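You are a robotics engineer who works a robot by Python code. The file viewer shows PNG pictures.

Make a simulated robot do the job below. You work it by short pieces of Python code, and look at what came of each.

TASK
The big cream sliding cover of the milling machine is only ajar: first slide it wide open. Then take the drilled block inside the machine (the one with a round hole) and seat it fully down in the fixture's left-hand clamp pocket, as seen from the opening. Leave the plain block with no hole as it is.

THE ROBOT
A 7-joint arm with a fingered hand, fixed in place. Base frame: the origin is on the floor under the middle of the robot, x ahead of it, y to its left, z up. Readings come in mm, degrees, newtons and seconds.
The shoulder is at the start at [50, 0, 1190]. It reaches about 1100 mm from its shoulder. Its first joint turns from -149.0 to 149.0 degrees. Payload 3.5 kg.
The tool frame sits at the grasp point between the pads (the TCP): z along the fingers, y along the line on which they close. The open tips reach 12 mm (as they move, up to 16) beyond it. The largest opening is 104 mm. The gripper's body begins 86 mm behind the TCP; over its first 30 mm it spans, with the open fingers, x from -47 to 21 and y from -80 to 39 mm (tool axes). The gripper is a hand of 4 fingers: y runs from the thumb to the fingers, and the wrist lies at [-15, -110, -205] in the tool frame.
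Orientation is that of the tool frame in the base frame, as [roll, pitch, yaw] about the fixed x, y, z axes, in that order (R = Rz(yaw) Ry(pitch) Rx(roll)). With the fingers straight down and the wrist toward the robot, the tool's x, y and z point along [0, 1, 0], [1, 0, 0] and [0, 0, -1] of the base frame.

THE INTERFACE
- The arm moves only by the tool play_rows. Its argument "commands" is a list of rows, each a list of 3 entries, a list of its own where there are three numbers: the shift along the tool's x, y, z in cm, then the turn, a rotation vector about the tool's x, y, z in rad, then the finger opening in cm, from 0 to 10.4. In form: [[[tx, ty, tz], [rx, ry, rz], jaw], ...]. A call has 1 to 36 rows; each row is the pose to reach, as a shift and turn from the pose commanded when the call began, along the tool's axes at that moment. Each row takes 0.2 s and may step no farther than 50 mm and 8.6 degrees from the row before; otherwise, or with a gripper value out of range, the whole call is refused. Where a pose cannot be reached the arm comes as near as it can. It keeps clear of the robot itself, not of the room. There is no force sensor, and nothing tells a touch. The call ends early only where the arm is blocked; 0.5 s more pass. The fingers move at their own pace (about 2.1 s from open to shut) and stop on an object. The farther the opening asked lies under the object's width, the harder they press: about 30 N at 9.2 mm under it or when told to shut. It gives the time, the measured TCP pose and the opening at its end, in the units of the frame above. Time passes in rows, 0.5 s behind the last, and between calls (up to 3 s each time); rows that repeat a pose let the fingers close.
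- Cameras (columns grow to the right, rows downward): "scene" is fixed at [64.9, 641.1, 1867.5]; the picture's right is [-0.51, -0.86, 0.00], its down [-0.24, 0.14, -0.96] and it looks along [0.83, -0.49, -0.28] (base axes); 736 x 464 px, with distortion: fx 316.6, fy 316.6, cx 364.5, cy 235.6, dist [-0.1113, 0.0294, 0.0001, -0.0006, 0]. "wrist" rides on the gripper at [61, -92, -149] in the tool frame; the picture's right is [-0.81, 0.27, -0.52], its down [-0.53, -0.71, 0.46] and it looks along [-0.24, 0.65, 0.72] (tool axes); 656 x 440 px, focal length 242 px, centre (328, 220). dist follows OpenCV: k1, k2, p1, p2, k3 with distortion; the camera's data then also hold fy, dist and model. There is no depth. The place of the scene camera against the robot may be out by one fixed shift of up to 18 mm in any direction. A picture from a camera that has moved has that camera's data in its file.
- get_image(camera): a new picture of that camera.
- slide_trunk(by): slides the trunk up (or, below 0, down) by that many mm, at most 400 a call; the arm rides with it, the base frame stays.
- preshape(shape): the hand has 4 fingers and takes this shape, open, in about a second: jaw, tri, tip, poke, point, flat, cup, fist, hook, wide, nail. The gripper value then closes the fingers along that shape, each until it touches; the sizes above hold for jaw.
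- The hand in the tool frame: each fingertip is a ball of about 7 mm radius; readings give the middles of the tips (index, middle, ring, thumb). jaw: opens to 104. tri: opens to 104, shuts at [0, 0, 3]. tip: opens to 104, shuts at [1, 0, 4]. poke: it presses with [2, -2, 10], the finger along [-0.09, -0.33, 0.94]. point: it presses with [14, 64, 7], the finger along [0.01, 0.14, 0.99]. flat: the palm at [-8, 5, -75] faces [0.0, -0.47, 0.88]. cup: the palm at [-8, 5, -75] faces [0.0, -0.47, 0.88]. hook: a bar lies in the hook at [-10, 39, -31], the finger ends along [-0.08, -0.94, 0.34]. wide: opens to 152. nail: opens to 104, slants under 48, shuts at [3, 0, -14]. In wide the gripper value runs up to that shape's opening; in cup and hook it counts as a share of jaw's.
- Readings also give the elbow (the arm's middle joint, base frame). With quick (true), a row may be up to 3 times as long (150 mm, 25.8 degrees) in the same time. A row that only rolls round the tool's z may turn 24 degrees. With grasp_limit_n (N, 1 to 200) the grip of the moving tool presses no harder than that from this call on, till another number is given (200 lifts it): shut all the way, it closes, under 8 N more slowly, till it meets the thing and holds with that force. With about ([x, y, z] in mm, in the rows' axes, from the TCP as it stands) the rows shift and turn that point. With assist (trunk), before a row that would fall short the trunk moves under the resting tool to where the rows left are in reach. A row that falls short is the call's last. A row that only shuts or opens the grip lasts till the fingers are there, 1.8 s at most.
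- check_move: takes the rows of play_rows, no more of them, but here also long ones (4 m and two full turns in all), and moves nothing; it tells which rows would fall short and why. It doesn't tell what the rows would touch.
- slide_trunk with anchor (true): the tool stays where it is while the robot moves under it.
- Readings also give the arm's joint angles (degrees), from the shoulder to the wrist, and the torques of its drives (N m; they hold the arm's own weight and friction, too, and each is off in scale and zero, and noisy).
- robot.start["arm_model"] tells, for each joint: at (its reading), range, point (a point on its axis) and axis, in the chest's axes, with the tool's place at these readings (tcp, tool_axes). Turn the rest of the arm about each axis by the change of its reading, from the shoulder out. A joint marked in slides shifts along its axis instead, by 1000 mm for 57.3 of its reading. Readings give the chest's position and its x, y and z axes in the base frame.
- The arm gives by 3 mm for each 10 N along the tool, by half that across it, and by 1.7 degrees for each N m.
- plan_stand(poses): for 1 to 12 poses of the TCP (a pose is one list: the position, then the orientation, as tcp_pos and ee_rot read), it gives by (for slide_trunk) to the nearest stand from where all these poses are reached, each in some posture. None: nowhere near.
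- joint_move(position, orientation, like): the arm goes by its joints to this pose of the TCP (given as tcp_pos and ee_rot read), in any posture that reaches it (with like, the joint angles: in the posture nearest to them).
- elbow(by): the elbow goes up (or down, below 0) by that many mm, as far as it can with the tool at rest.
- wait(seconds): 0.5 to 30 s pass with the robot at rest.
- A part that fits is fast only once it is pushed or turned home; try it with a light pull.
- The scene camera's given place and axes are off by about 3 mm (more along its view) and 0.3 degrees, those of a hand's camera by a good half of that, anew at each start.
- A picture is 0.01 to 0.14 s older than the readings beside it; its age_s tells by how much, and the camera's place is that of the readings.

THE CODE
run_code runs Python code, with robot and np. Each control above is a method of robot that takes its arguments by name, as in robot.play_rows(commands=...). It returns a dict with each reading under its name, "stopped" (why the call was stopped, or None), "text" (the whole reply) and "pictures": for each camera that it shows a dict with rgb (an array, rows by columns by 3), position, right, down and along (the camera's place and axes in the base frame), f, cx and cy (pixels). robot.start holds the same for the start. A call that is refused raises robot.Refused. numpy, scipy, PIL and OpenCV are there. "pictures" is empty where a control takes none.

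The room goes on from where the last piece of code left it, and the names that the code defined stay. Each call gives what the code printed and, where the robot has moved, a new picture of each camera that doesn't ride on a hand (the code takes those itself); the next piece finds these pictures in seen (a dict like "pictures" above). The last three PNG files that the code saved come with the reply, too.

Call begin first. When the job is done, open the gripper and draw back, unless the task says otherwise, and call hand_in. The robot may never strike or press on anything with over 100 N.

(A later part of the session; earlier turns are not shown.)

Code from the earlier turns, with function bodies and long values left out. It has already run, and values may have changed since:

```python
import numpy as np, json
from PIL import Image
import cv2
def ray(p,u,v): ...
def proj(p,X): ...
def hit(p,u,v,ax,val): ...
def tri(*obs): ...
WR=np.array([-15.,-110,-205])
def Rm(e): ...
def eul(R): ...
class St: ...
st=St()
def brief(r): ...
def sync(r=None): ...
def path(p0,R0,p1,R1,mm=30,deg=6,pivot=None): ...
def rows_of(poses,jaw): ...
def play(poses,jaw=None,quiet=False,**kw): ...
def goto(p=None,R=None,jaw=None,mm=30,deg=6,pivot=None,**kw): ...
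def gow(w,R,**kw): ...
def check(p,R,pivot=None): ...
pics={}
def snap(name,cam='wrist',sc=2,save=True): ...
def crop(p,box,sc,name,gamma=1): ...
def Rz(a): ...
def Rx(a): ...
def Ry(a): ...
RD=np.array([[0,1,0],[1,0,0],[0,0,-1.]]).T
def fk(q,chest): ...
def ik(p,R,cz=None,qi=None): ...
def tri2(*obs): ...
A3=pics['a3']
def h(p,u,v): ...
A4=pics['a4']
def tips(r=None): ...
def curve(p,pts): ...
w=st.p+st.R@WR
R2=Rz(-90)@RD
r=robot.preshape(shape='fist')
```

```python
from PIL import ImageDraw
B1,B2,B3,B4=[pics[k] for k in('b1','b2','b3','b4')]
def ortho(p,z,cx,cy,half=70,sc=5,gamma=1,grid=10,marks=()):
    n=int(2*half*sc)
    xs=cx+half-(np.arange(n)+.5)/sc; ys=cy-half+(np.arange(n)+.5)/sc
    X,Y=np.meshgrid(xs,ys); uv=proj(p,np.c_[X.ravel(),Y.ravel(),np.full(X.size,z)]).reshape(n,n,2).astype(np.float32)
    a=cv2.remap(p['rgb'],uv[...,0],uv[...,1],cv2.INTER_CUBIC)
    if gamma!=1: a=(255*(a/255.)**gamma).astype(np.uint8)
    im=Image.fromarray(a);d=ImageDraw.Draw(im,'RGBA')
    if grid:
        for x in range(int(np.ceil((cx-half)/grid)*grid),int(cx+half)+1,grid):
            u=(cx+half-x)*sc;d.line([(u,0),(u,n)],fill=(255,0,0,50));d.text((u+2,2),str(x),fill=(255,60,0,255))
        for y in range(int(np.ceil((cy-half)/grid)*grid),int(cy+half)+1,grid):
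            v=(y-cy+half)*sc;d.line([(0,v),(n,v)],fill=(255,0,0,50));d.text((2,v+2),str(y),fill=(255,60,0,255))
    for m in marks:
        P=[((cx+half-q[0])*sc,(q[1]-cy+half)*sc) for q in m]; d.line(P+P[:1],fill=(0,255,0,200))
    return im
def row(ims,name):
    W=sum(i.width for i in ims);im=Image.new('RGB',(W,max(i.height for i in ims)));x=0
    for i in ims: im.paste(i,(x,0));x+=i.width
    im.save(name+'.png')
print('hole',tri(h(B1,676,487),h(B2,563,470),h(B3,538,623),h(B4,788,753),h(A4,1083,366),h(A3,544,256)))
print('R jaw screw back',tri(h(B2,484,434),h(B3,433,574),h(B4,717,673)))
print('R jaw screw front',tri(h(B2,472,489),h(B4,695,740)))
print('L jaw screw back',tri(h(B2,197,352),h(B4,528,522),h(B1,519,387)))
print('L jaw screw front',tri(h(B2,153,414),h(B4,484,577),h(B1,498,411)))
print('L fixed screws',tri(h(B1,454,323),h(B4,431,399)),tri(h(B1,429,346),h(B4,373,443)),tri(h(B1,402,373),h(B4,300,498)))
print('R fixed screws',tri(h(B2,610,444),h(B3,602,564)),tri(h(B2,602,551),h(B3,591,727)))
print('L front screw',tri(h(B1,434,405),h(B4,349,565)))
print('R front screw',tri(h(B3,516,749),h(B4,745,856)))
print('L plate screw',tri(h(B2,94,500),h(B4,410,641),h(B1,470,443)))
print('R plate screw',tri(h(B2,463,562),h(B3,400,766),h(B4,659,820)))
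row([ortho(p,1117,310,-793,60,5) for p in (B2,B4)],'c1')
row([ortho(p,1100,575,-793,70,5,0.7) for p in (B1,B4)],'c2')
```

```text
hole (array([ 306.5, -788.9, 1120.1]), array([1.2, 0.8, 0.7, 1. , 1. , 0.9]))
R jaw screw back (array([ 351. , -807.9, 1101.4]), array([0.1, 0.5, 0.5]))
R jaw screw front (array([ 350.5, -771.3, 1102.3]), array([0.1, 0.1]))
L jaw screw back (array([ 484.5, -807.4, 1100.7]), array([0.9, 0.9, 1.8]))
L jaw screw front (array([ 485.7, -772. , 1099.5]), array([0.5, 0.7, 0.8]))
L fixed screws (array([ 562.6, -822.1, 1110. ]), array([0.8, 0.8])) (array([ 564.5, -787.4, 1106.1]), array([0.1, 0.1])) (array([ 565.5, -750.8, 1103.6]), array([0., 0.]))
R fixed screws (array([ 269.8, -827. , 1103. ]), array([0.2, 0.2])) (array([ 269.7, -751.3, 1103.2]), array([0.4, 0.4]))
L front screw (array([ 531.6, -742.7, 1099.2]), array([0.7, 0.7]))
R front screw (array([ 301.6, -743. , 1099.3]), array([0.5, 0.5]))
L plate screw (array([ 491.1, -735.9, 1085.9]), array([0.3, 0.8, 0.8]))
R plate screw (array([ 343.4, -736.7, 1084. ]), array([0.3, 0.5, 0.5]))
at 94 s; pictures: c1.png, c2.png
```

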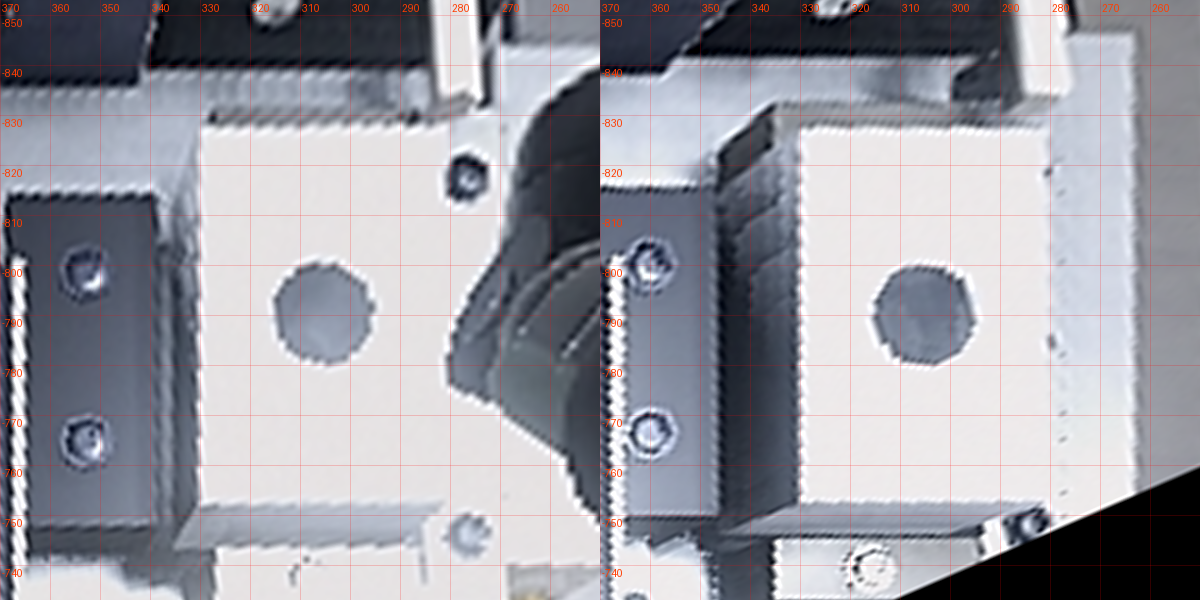

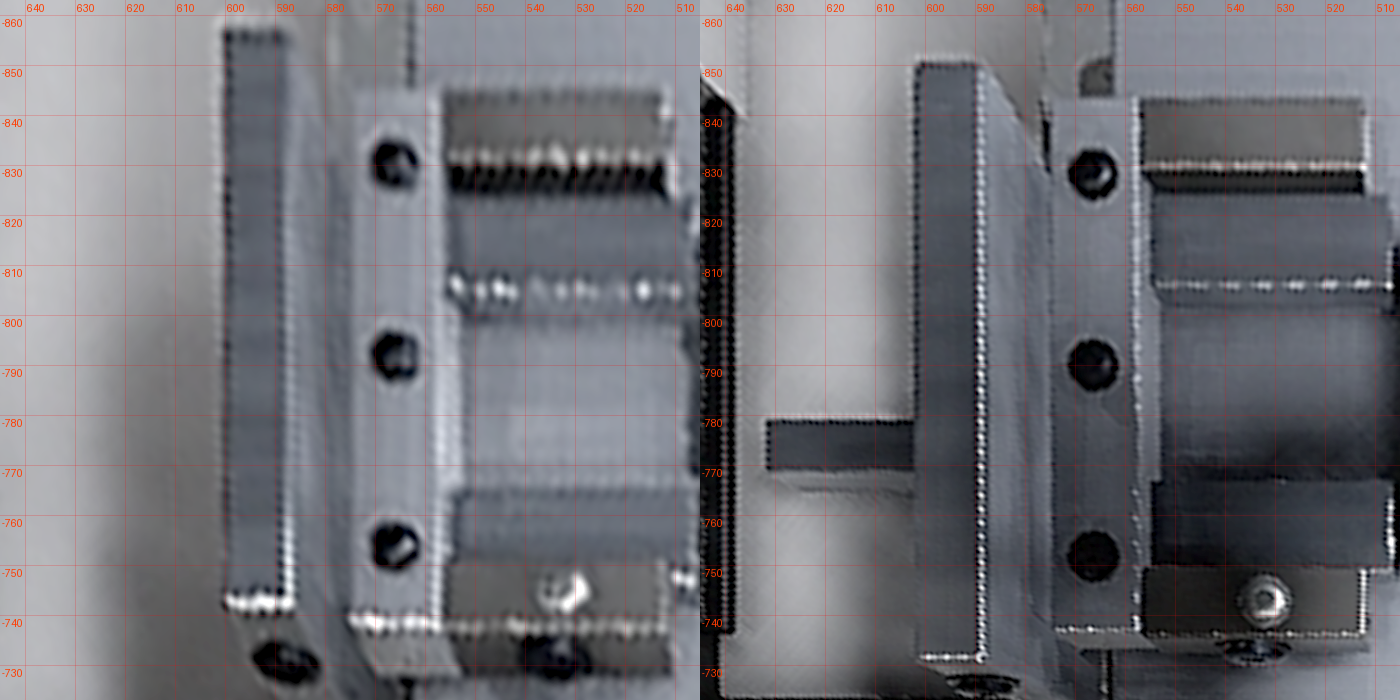

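```python
print('blue line',tri2(h(B1,830,828),h(B1,1050,862),h(B2,712,857),h(B2,810,877)))
print('jamb edge',tri2(h(B1,606,793),h(B1,1000,858),h(B2,580,830),h(B2,800,822))[0], hit(*h(B1,606,793),2,901))
print('pin',tri(h(B2,610,397),h(B3,604,500),h(B4,836,662)))
RG=Ry(-10)@Rz(-90)@RD
goto([480,-850,1160],RG,mm=20)
robot.wait(seconds=0.5)
snap('b5')
goto([500,-770,1160],RG,mm=20)
robot.wait(seconds=0.5)
snap('b6')
B5,B6=pics['b5'],pics['b6'];print(B5['position'],B6['position'])
row([ortho(p,1100,525,-790,60,6,0.7) for p in (B5,B6)],'c2')
```

```text
blue line (array([  73.8, -577.7]), array([0.4, 0.3, 2. , 2.1]))
jamb edge [  64.5 -581.6] [ 179.6 -558.   901. ]
pin (array([ 273.6, -863. , 1106.3]), array([0.7, 0.9, 0.4]))
t 96.0 tcp [480.6, -848.6, 1160.2] rot [-179.8, -10.0, -0.2] grip 0.2 q [62.7, 101.6, 12.8, 12.8, -9.8, -64.7, 32.1] tq [0.21, 24.09, 6.44, 4.07, 0.09, 0.64, 0.01] chest 1190.2 stop None
  err [0.6 1.4 0.2] [ 0.2 -0.  -0.2]
t 98.0 tcp [499.8, -768.2, 1161.4] rot [179.9, -10.1, -0.2] grip 0.2 q [58.7, 102.5, 11.1, 11.1, -12.4, -66.2, 36.2] tq [-0.14, 22.32, 6.67, 4.3, 0.04, 0.51, -0.04] chest 1190.2 stop None
  err [-0.2  1.8  1.4] [-0.1 -0.1 -0.2]
[ 515.2 -758.8 1317.9] [ 535.1 -677.  1318.1]
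at 99 s; pictures: scene, b5.png, b6.png, c2.png
```

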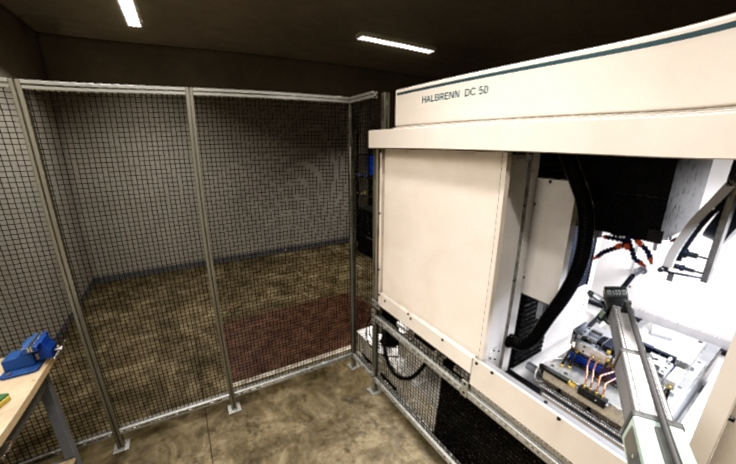

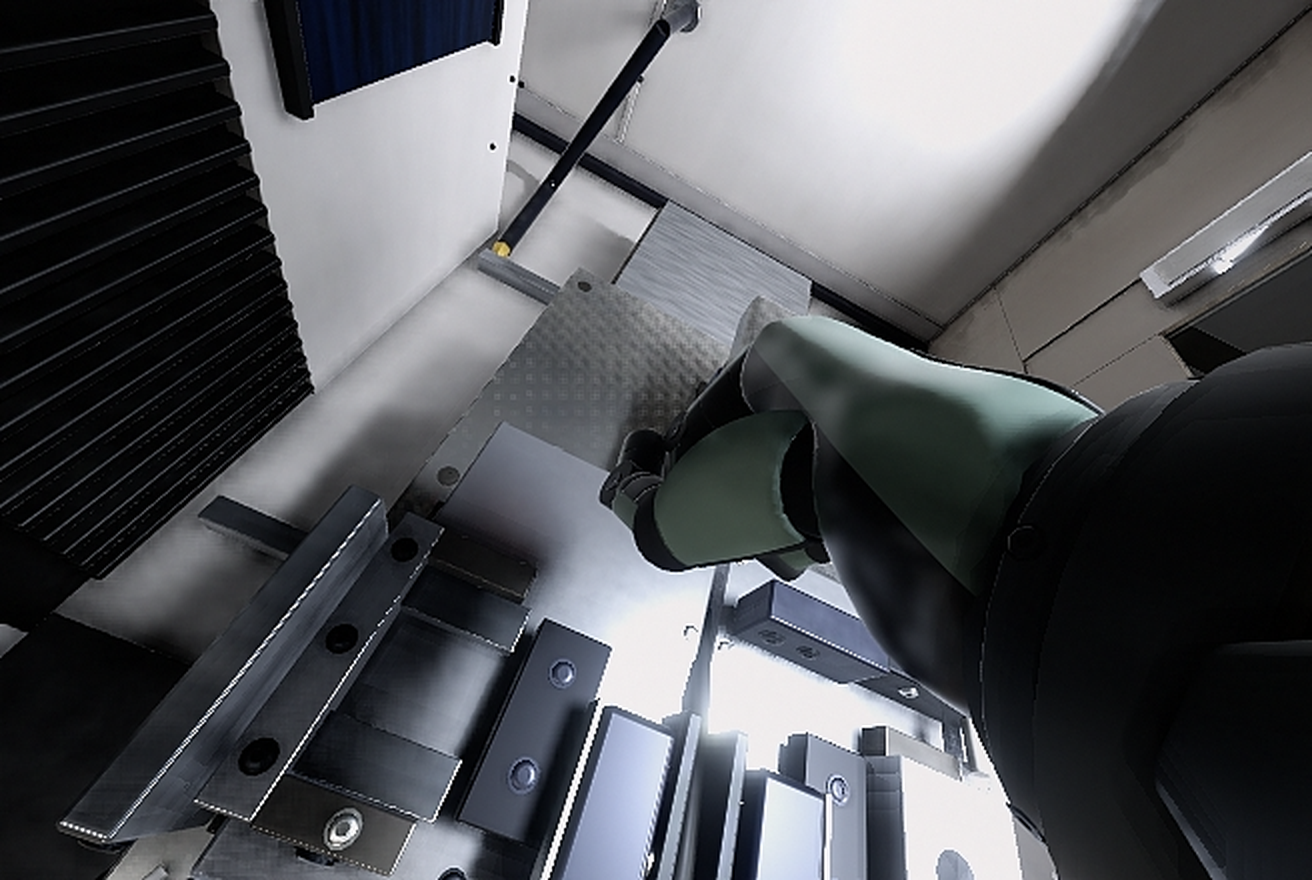

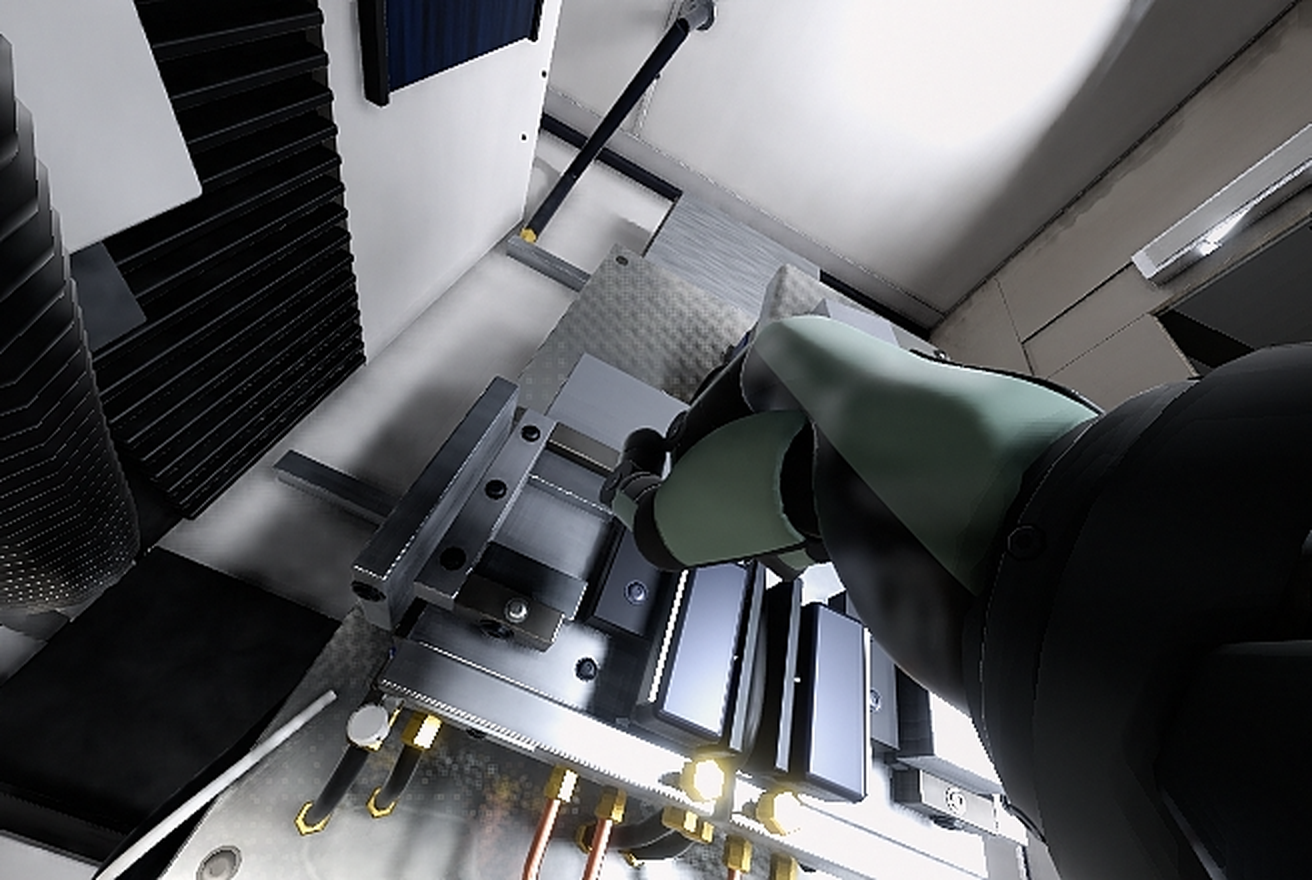

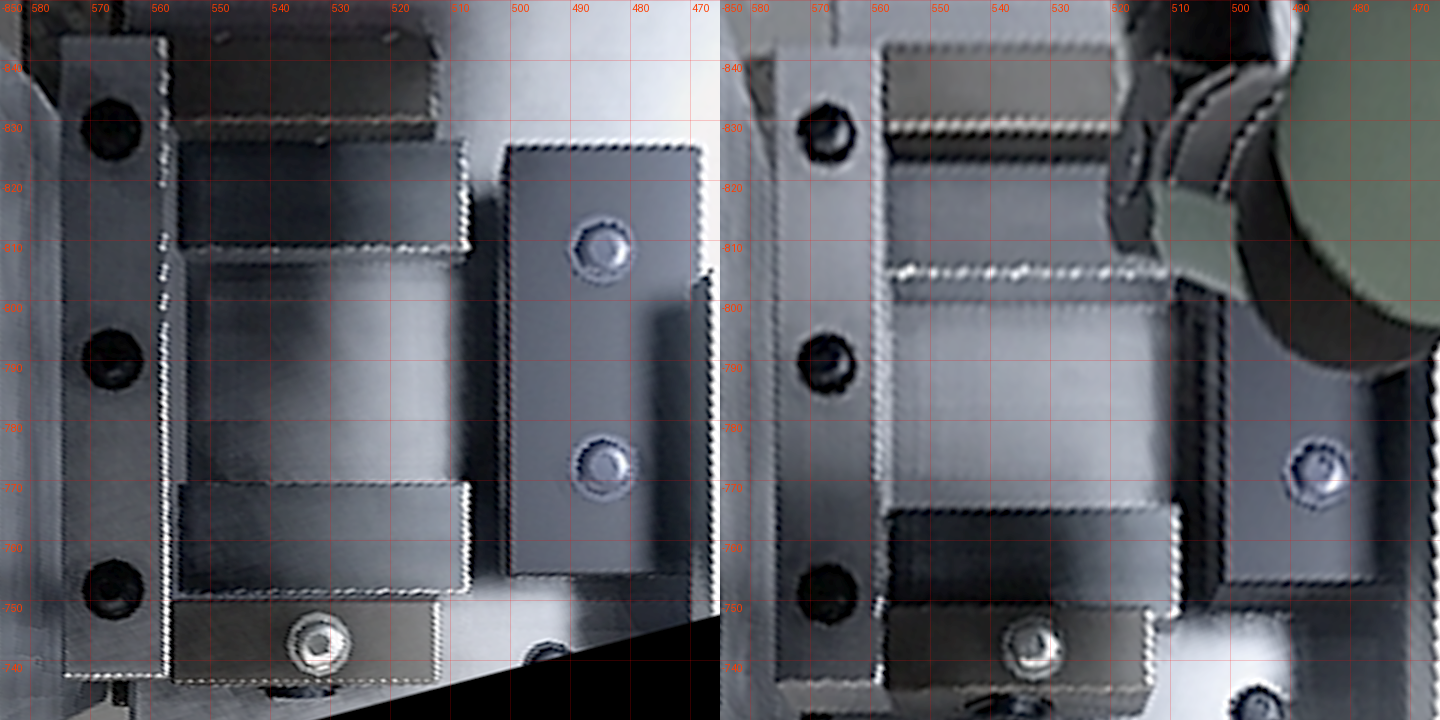

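```python
goto([400,-780,1190],RG,mm=25)
goto([305,-770,1185],RG,mm=20)
robot.wait(seconds=0.5)
snap('b7')
for sh in('jaw','tri'):
    r=robot.preshape(shape=sh); st.last=r; print(sh,r['grip_width'],r['fingertips'])
    for j in (9.2,7.6,6.6):
        r=play([(st.p,st.R)]*3,jaw=j,quiet=True); print(j,r['grip_width'],r['fingertips'])
r=play([(st.p,st.R)]*3,jaw=9.4); print(r['fingertips'])
snap('b8');
```

```text
t 100.2 tcp [403.1, -777.8, 1189.7] rot [180.0, -10.1, -0.2] grip 0.2 q [65.5, 105.4, 10.3, 10.3, -7.7, -68.0, 28.5] tq [1.15, 21.53, 9.15, 5.91, 0.13, 0.57, -0.08] chest 1190.2 stop None
  err [ 3.1  2.2 -0.3] [-0.  -0.1 -0.2]
t 101.8 tcp [304.7, -767.7, 1184.5] rot [180.0, -10.1, -0.2] grip 0.2 q [72.6, 105.8, 9.0, 9.0, -3.0, -67.8, 21.2] tq [0.16, 19.75, 8.75, 6.19, 0.15, 0.64, -0.05] chest 1190.2 stop None
  err [-0.3  2.3 -0.5] [-0.  -0.1 -0.2]
jaw 98.2 [[6.2, 55.6, 3.2], [-11.1, 55.0, 5.5], [-29.6, 50.0, 1.9], [2.6, -58.8, 1.7]]
9.2 94.0 [[6.0, 52.7, 4.8], [-11.3, 54.3, 3.7], [-27.6, 54.3, 1.0], [0.2, -54.0, 2.0]]
7.6 75.8 [[5.6, 44.6, 4.3], [-10.7, 44.8, 3.7], [-28.0, 45.7, 1.3], [0.2, -45.6, 2.8]]
6.6 66.3 [[6.0, 39.8, 4.0], [-11.0, 40.2, 4.2], [-28.5, 41.2, 2.2], [-0.6, -41.0, 3.1]]
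tri 101.4 [[9.3, 56.9, 3.1], [-8.7, 58.2, 3.8], [-25.2, -7.3, -53.3], [-0.4, -59.4, 2.0]]
9.2 93.9 [[8.9, 53.8, 4.5], [-9.6, 53.0, 3.7], [-23.8, -6.9, -55.9], [-0.4, -53.5, 3.9]]
7.6 76.8 [[7.5, 45.8, 4.4], [-9.4, 44.8, 4.5], [-24.7, -6.5, -54.7], [-0.4, -45.8, 2.9]]
6.6 67.2 [[9.1, 40.2, 4.1], [-9.3, 39.8, 4.0], [-24.7, -6.5, -54.7], [0.6, -40.1, 3.3]]
t 112.9 tcp [304.5, -767.7, 1184.4] rot [-180.0, -10.1, -0.1] grip 94.8 q [72.6, 105.8, 9.0, 9.0, -3.0, -67.8, 21.2] tq [0.13, 19.82, 8.35, 6.35, 0.18, 0.63, -0.01] chest 1190.2 stop None
  err [-0.5  2.3 -0.6] [-0.  -0.1 -0.1]
[[8.5, 54.1, 3.6], [-9.1, 53.5, 3.9], [-24.7, -6.5, -54.7], [0.1, -54.9, 3.0]]
at 113 s; pictures: scene, b7.png, b8.png
```

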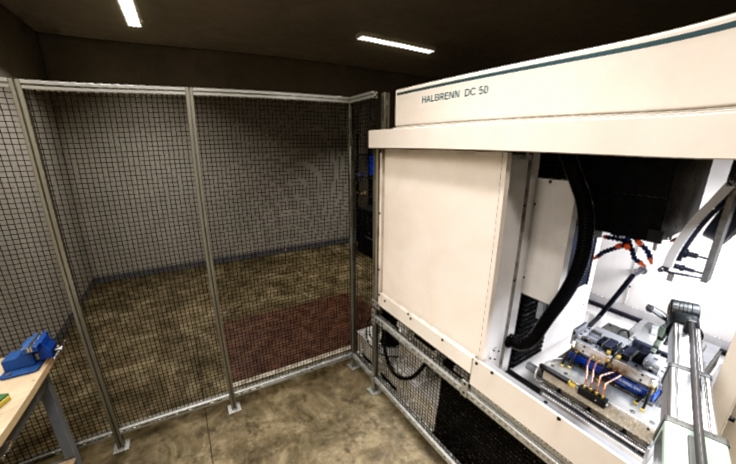

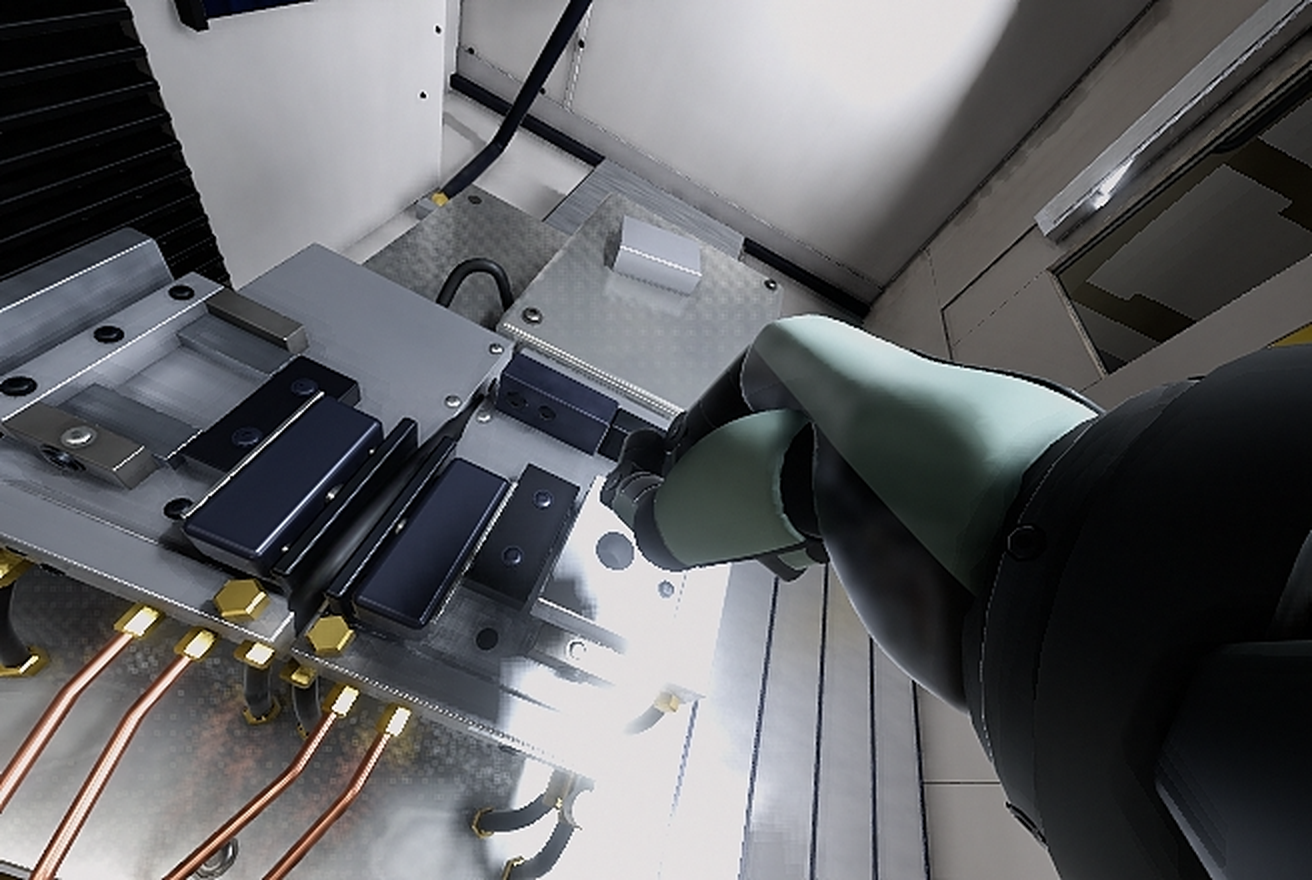

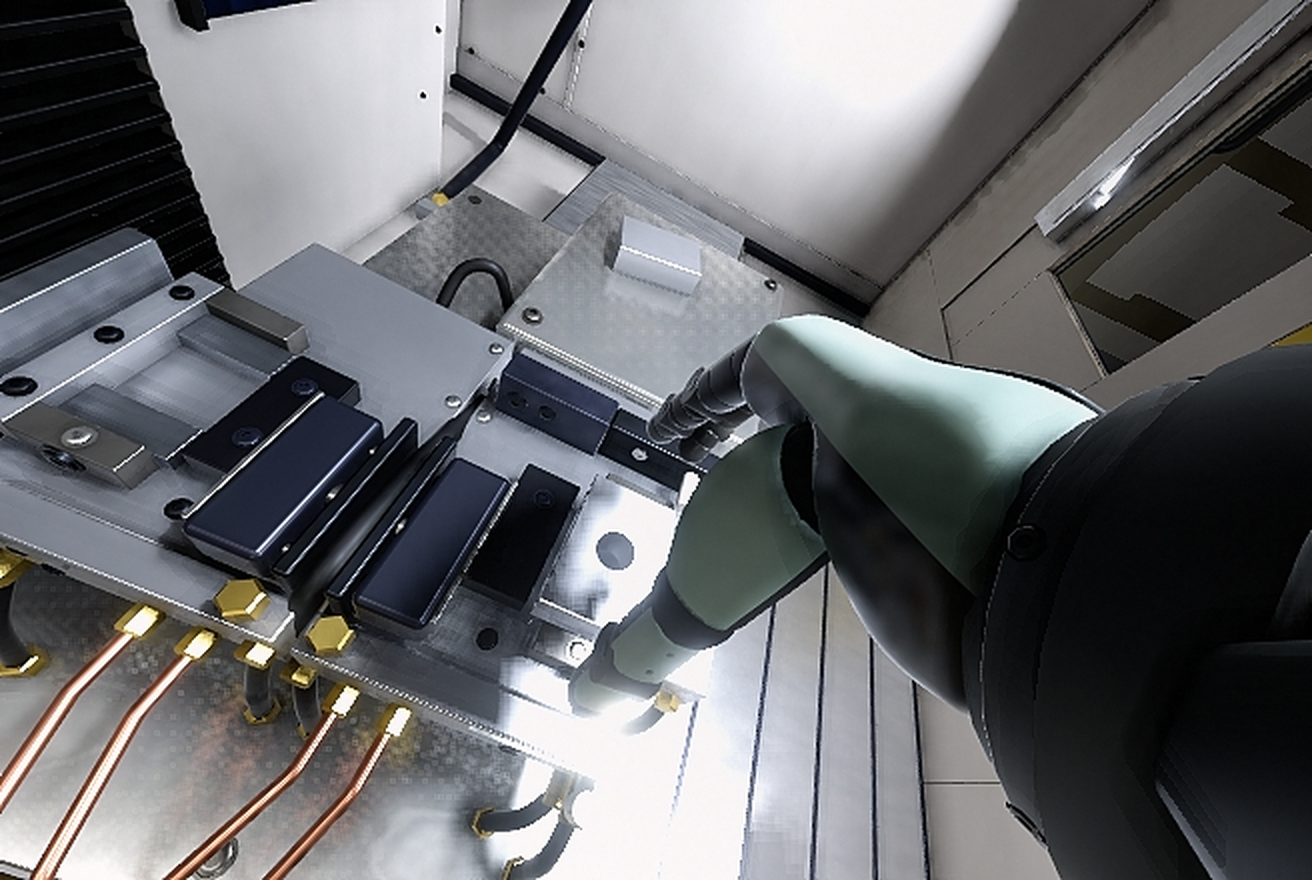

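```python
def settle(target,R,n=3,tol=0.6):
    target=np.array(target,float)
    for i in range(n):
        e=np.array(st.last['tcp_pos'])-target
        if np.abs(e).max()<tol: break
        r=play([(st.p-0.8*e,R)]*2,quiet=True)
    print('at',st.last['tcp_pos'],st.last['ee_rot'],'cmd',st.p)
goto([305,-790.3,1160],RG,mm=10)
goto([305,-790.3,1137],RG,mm=6)
settle([305,-790.3,1137],RG)
robot.wait(seconds=0.5)
G1=snap('g1'); print(tips())
blk=lambda cx,cy,a=25.2,b=38:[(cx-a,cy-b),(cx+a,cy-b),(cx+a,cy+b),(cx-a,cy+b)]
row([ortho(p,1117,305,-790,60,6,1.6,marks=[blk(305.5,-790.3)]) for p in (pics['b8'],G1)],'c2')
```

```text
t 114.2 tcp [304.8, -789.9, 1162.1] rot [-179.8, -10.1, -0.2] grip 94.8 q [73.1, 103.7, 9.4, 9.4, -2.7, -65.6, 20.7] tq [0.05, 20.12, 7.82, 5.13, 0.21, 0.73, 0.0] chest 1190.2 stop None
  err [-0.2  0.4  2.1] [ 0.2 -0.1 -0.2]
t 115.5 tcp [304.7, -789.5, 1138.3] rot [-179.8, -10.1, -0.2] grip 94.8 q [73.1, 101.8, 9.3, 9.3, -2.7, -63.8, 20.8] tq [-0.31, 20.05, 6.65, 4.02, 0.18, 0.71, 0.03] chest 1190.2 stop None
  err [-0.3  0.8  1.3] [ 0.2 -0.1 -0.2]
at [305.7, -791.5, 1136.0] [-180.0, -10.1, -0.1] cmd [ 305.5 -792.6 1134.6]
[[ 314.6 -845.6 1133.9]
 [ 297.3 -845.  1130.6]
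 [ 271.8 -784.9 1185.5]
 [ 306.4 -736.6 1133.1]]
at 118 s; pictures: scene, g1.png, c2.png
```

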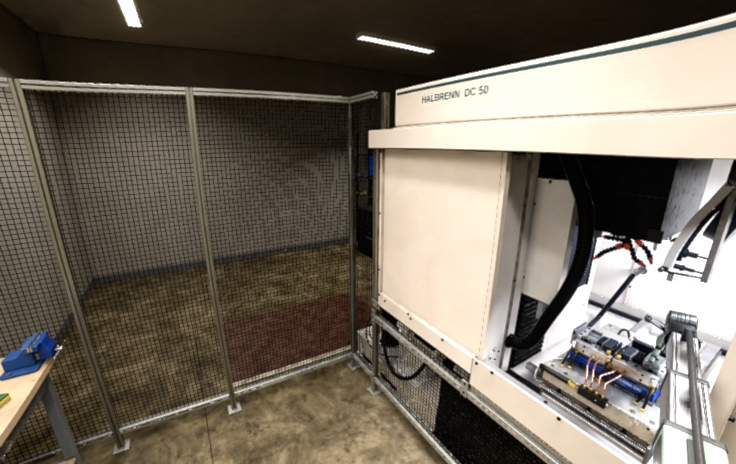

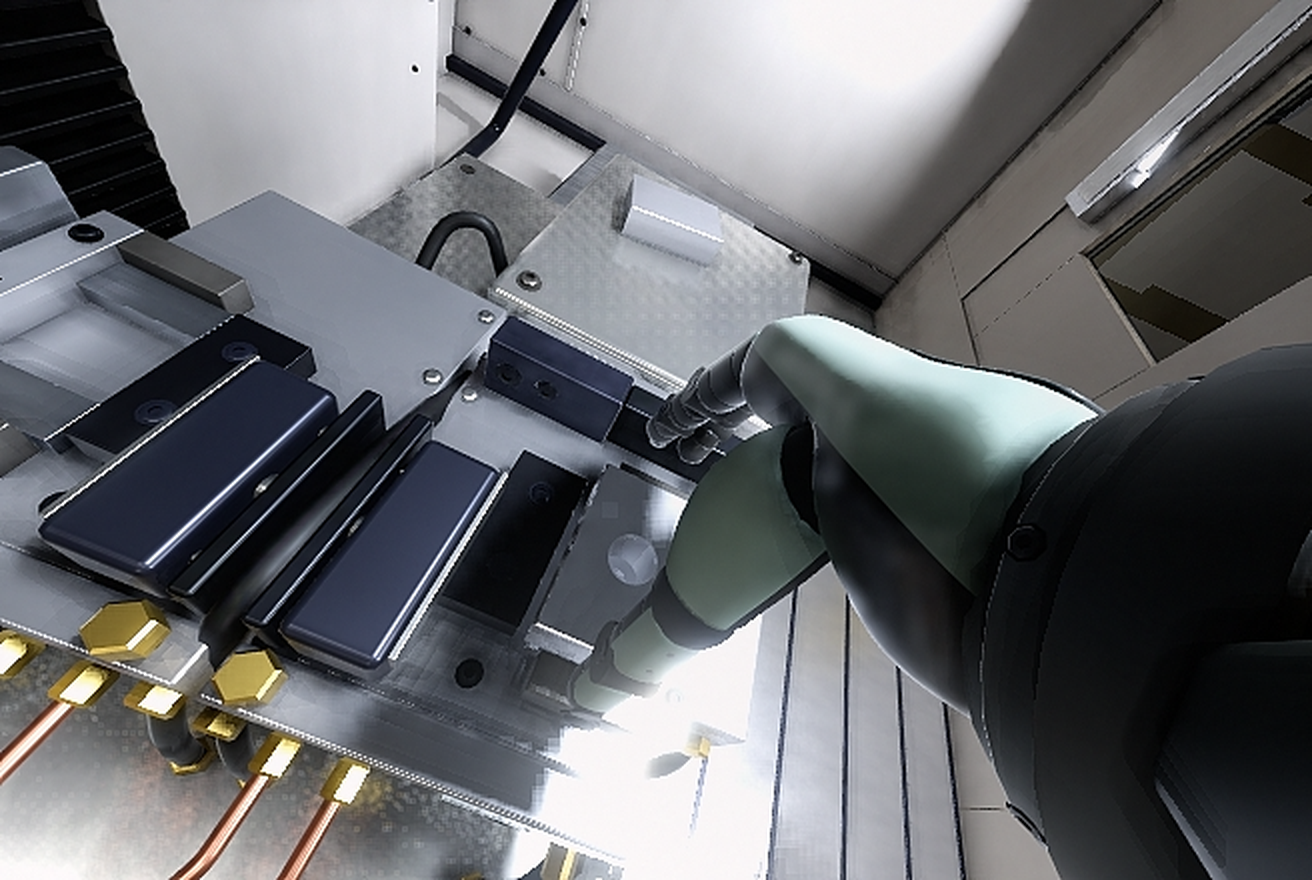

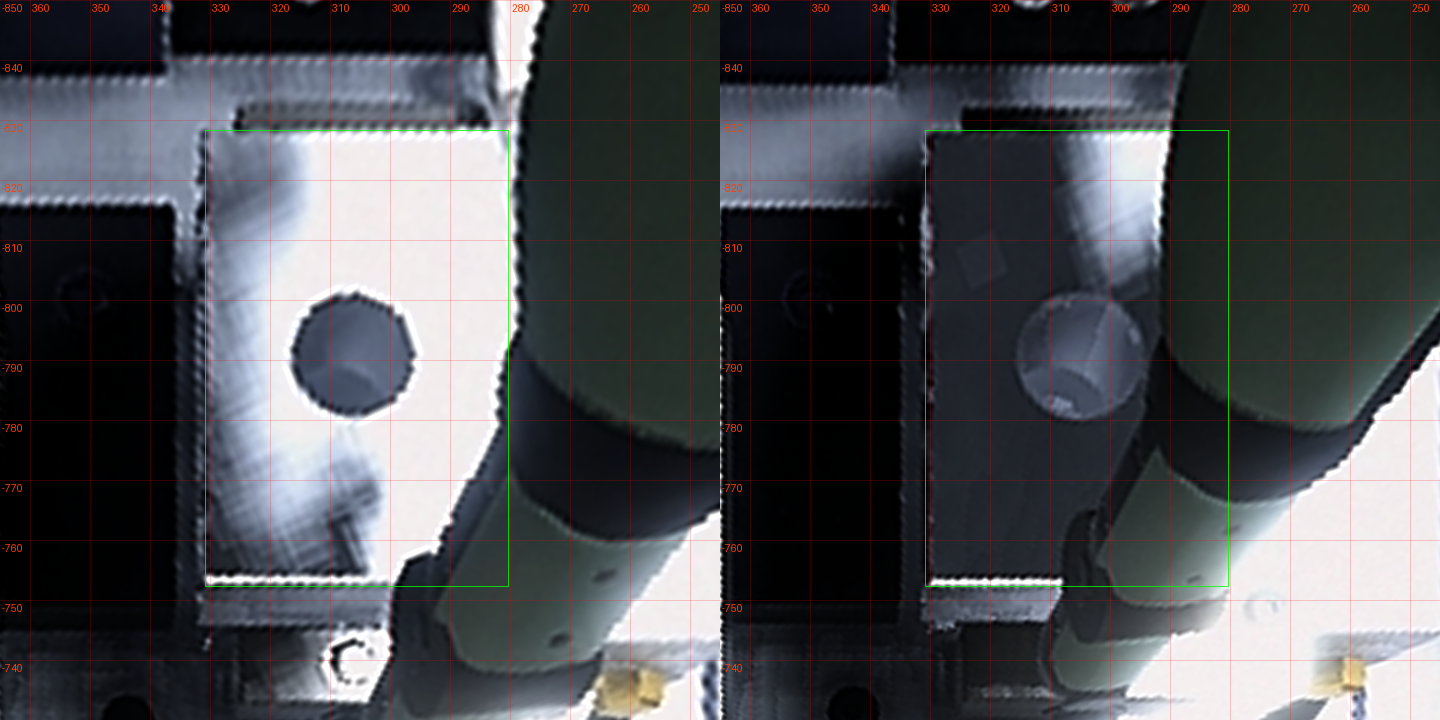

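```python
goto([304.8,-790.8,1114.3],RG,mm=4)
print(tips())
G2=snap('g2')
for j in (8.2,7.5,6.6):
    r=play([(st.p,st.R)]*3,jaw=j); print(j,r['grip_width'],r['fingertips'])
print(tips())
G3=snap('g3')
row([ortho(p,1117,305,-790,60,6,0.8,marks=[blk(305.5,-790.3)]) for p in (G2,G3)],'c2')
```

```text
t 119.5 tcp [304.4, -790.9, 1115.6] rot [-179.8, -10.1, -0.2] grip 94.8 q [73.2, 100.1, 9.2, 9.2, -2.7, -62.0, 20.8] tq [0.06, 19.73, 5.87, 4.23, 0.2, 0.66, -0.01] chest 1190.2 stop None
  err [-0.4 -0.1  1.3] [ 0.2 -0.1 -0.2]
[[ 313.2 -845.  1113.4]
 [ 296.  -844.4 1110. ]
 [ 270.5 -784.5 1165.1]
 [ 305.2 -736.  1112.9]]
t 121.0 tcp [304.4, -788.1, 1116.3] rot [-179.8, -10.0, 0.0] grip 87.2 q [73.2, 100.1, 9.2, 9.2, -2.6, -62.3, 20.7] tq [0.99, 19.62, 8.09, 6.43, 0.13, 1.11, -0.07] chest 1190.2 stop None
  err [-0.4  2.7  2. ] [ 0.2 -0.   0. ]
8.2 87.2 [[8.3, 41.4, 5.6], [-8.9, 52.2, 3.4], [-23.8, -7.1, -63.0], [-0.1, -47.4, 3.8]]
t 121.7 tcp [304.4, -787.9, 1116.4] rot [-179.7, -10.0, -0.3] grip 88.3 q [73.2, 100.1, 9.2, 9.2, -2.7, -62.4, 20.8] tq [1.06, 19.76, 8.67, 6.41, -0.08, 1.31, -0.03] chest 1190.2 stop None
  err [-0.4  2.9  2.1] [ 0.3 -0.  -0.2]
7.5 88.3 [[8.2, 38.8, 5.6], [-8.9, 52.2, 3.4], [-25.9, -4.0, -64.5], [-0.1, -47.4, 3.8]]
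t 122.5 tcp [304.5, -787.8, 1116.4] rot [-179.7, -10.0, -0.3] grip 88.3 q [73.2, 100.1, 9.2, 9.2, -2.7, -62.4, 20.9] tq [0.88, 20.22, 8.88, 7.07, -0.04, 1.3, -0.03] chest 1190.2 stop None
  err [-0.3  3.   2.1] [ 0.3 -0.  -0.2]
6.6 88.3 [[8.2, 38.8, 5.6], [-8.9, 52.2, 3.4], [-25.9, -4.0, -64.5], [-0.1, -47.4, 3.8]]
[[ 313.4 -826.6 1112.1]
 [ 296.1 -839.9 1111.2]
 [ 267.8 -783.9 1175.4]
 [ 305.3 -740.4 1112.9]]
at 123 s; pictures: scene, g2.png, g3.png, c2.png
```

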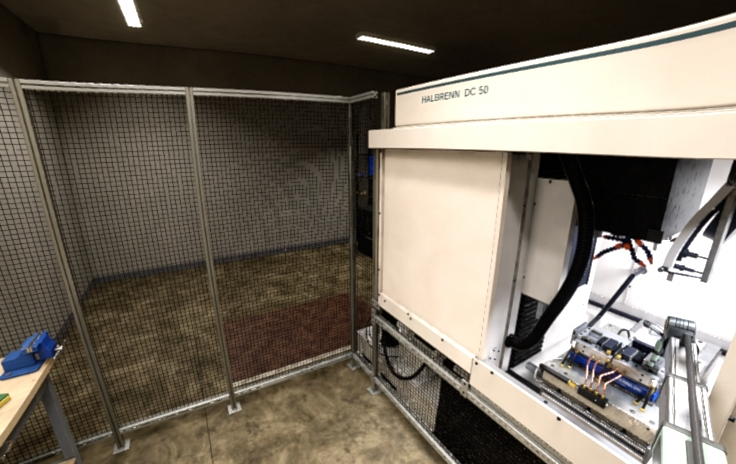

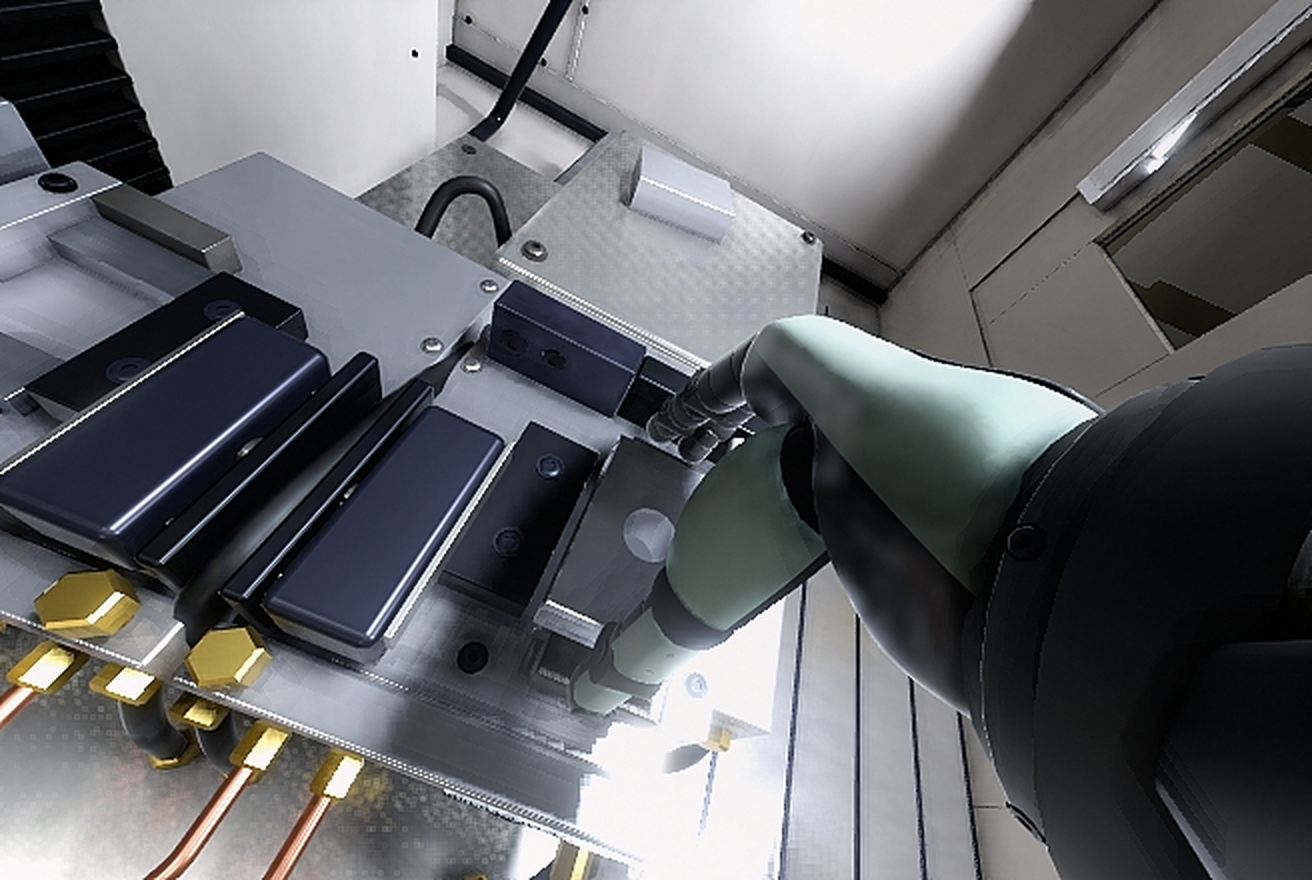

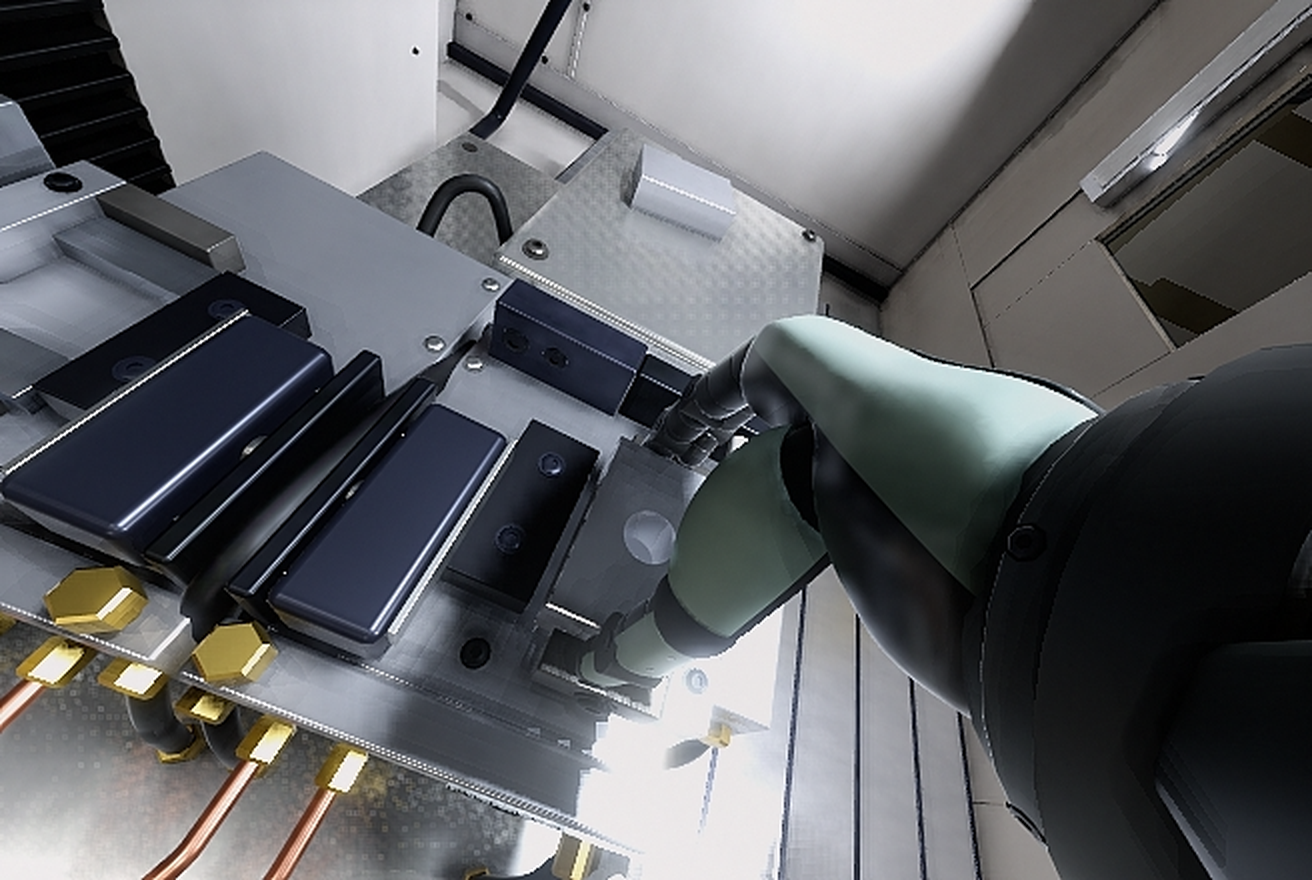

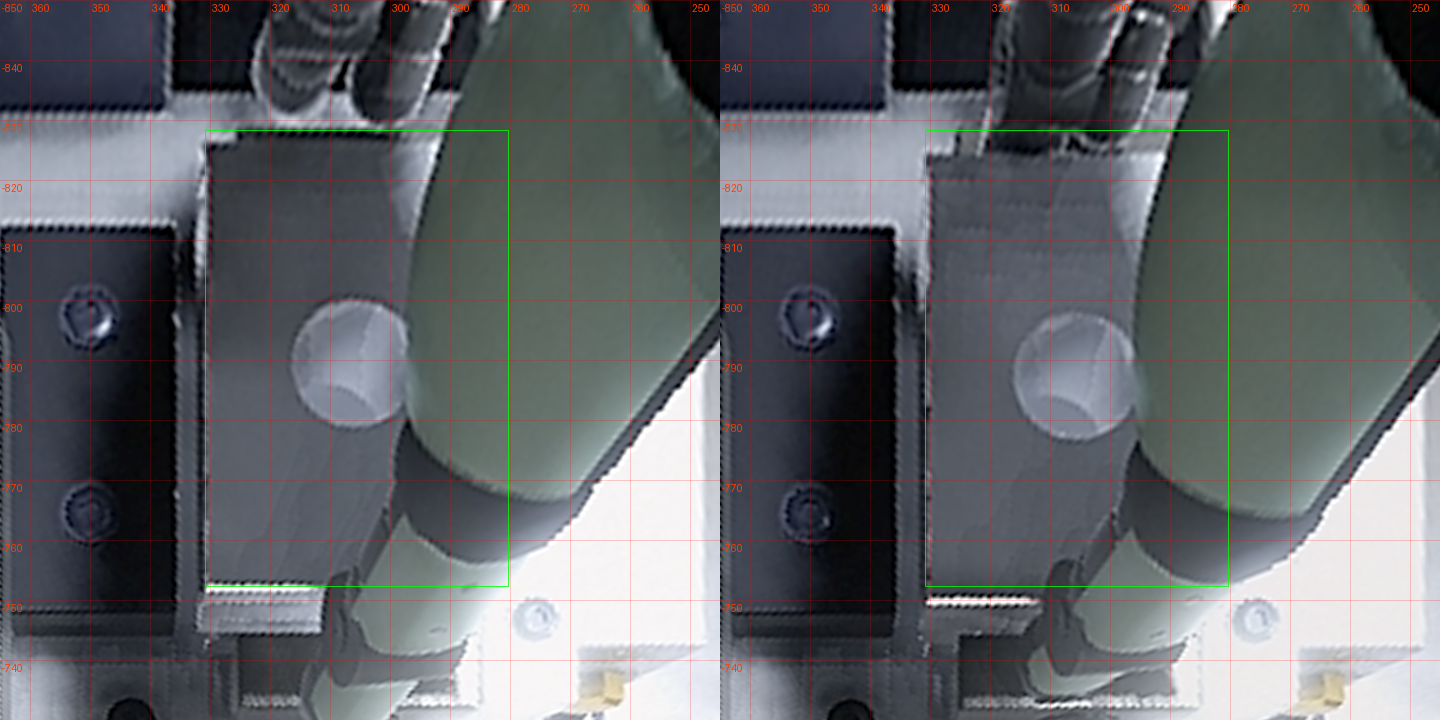

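```python
def zoom(p,box,sc,gamma=0.6,pts=None,r=7):
    a=(255*(p['rgb']/255.)**gamma).astype(np.uint8)
    im=Image.fromarray(a).crop(box); im=im.resize((im.width*sc,im.height*sc),Image.BICUBIC); d=ImageDraw.Draw(im)
    if pts is not None:
        for X in pts:
            u,v=proj(p,X)[0]; rr=r*p['f']/((X-p['position'])@p['along'])*sc; u=(u+.5-box[0])*sc; v=(v+.5-box[1])*sc
            d.ellipse([u-rr,v-rr,u+rr,v+rr],outline=(255,0,0))
    return im
T3=tips()
row([zoom(G2,(295,185,375,255),9),zoom(G3,(295,185,375,255),9,pts=T3[:2])],'c1')
row([zoom(G2,(260,290,340,365),9),zoom(G3,(260,290,340,365),9,pts=T3[3:])],'c2')
row([zoom(B4,(335,310,435,440),7,1.3),zoom(B5,(390,350,500,440),7,1.3)],'c3')
print(st.last['text'])
```

```text
time: 122.5
tcp_pos: [304.5, -787.8, 1116.4]
ee_rot: [-179.7, -10.0, -0.3]
grip_width: 88.3
shape: tri
fingertips: [[8.2, 38.8, 5.6], [-8.9, 52.2, 3.4], [-25.9, -4.0, -64.5], [-0.1, -47.4, 3.8]]
joint angles: [73.2, 100.1, 9.2, 9.2, -2.7, -62.4, 20.9]
joint torques: [0.88, 20.22, 8.88, 7.07, -0.04, 1.3, -0.03]
elbow: [224.1, -585.0, 1299.5]
joints allow a turn about the tool's z of: [100.0, -110.0]
trunk travel left (down, up): [-675.0, 35.0]
chest position: [-1.4, -0.0, 1190.2]
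chest axes: [[1.0, 0.0, 0.0009], [0.0, 1.0, 0.0002], [-0.0009, -0.0002, 1.0]]
at 123 s; pictures: c1.png, c2.png, c3.png
```

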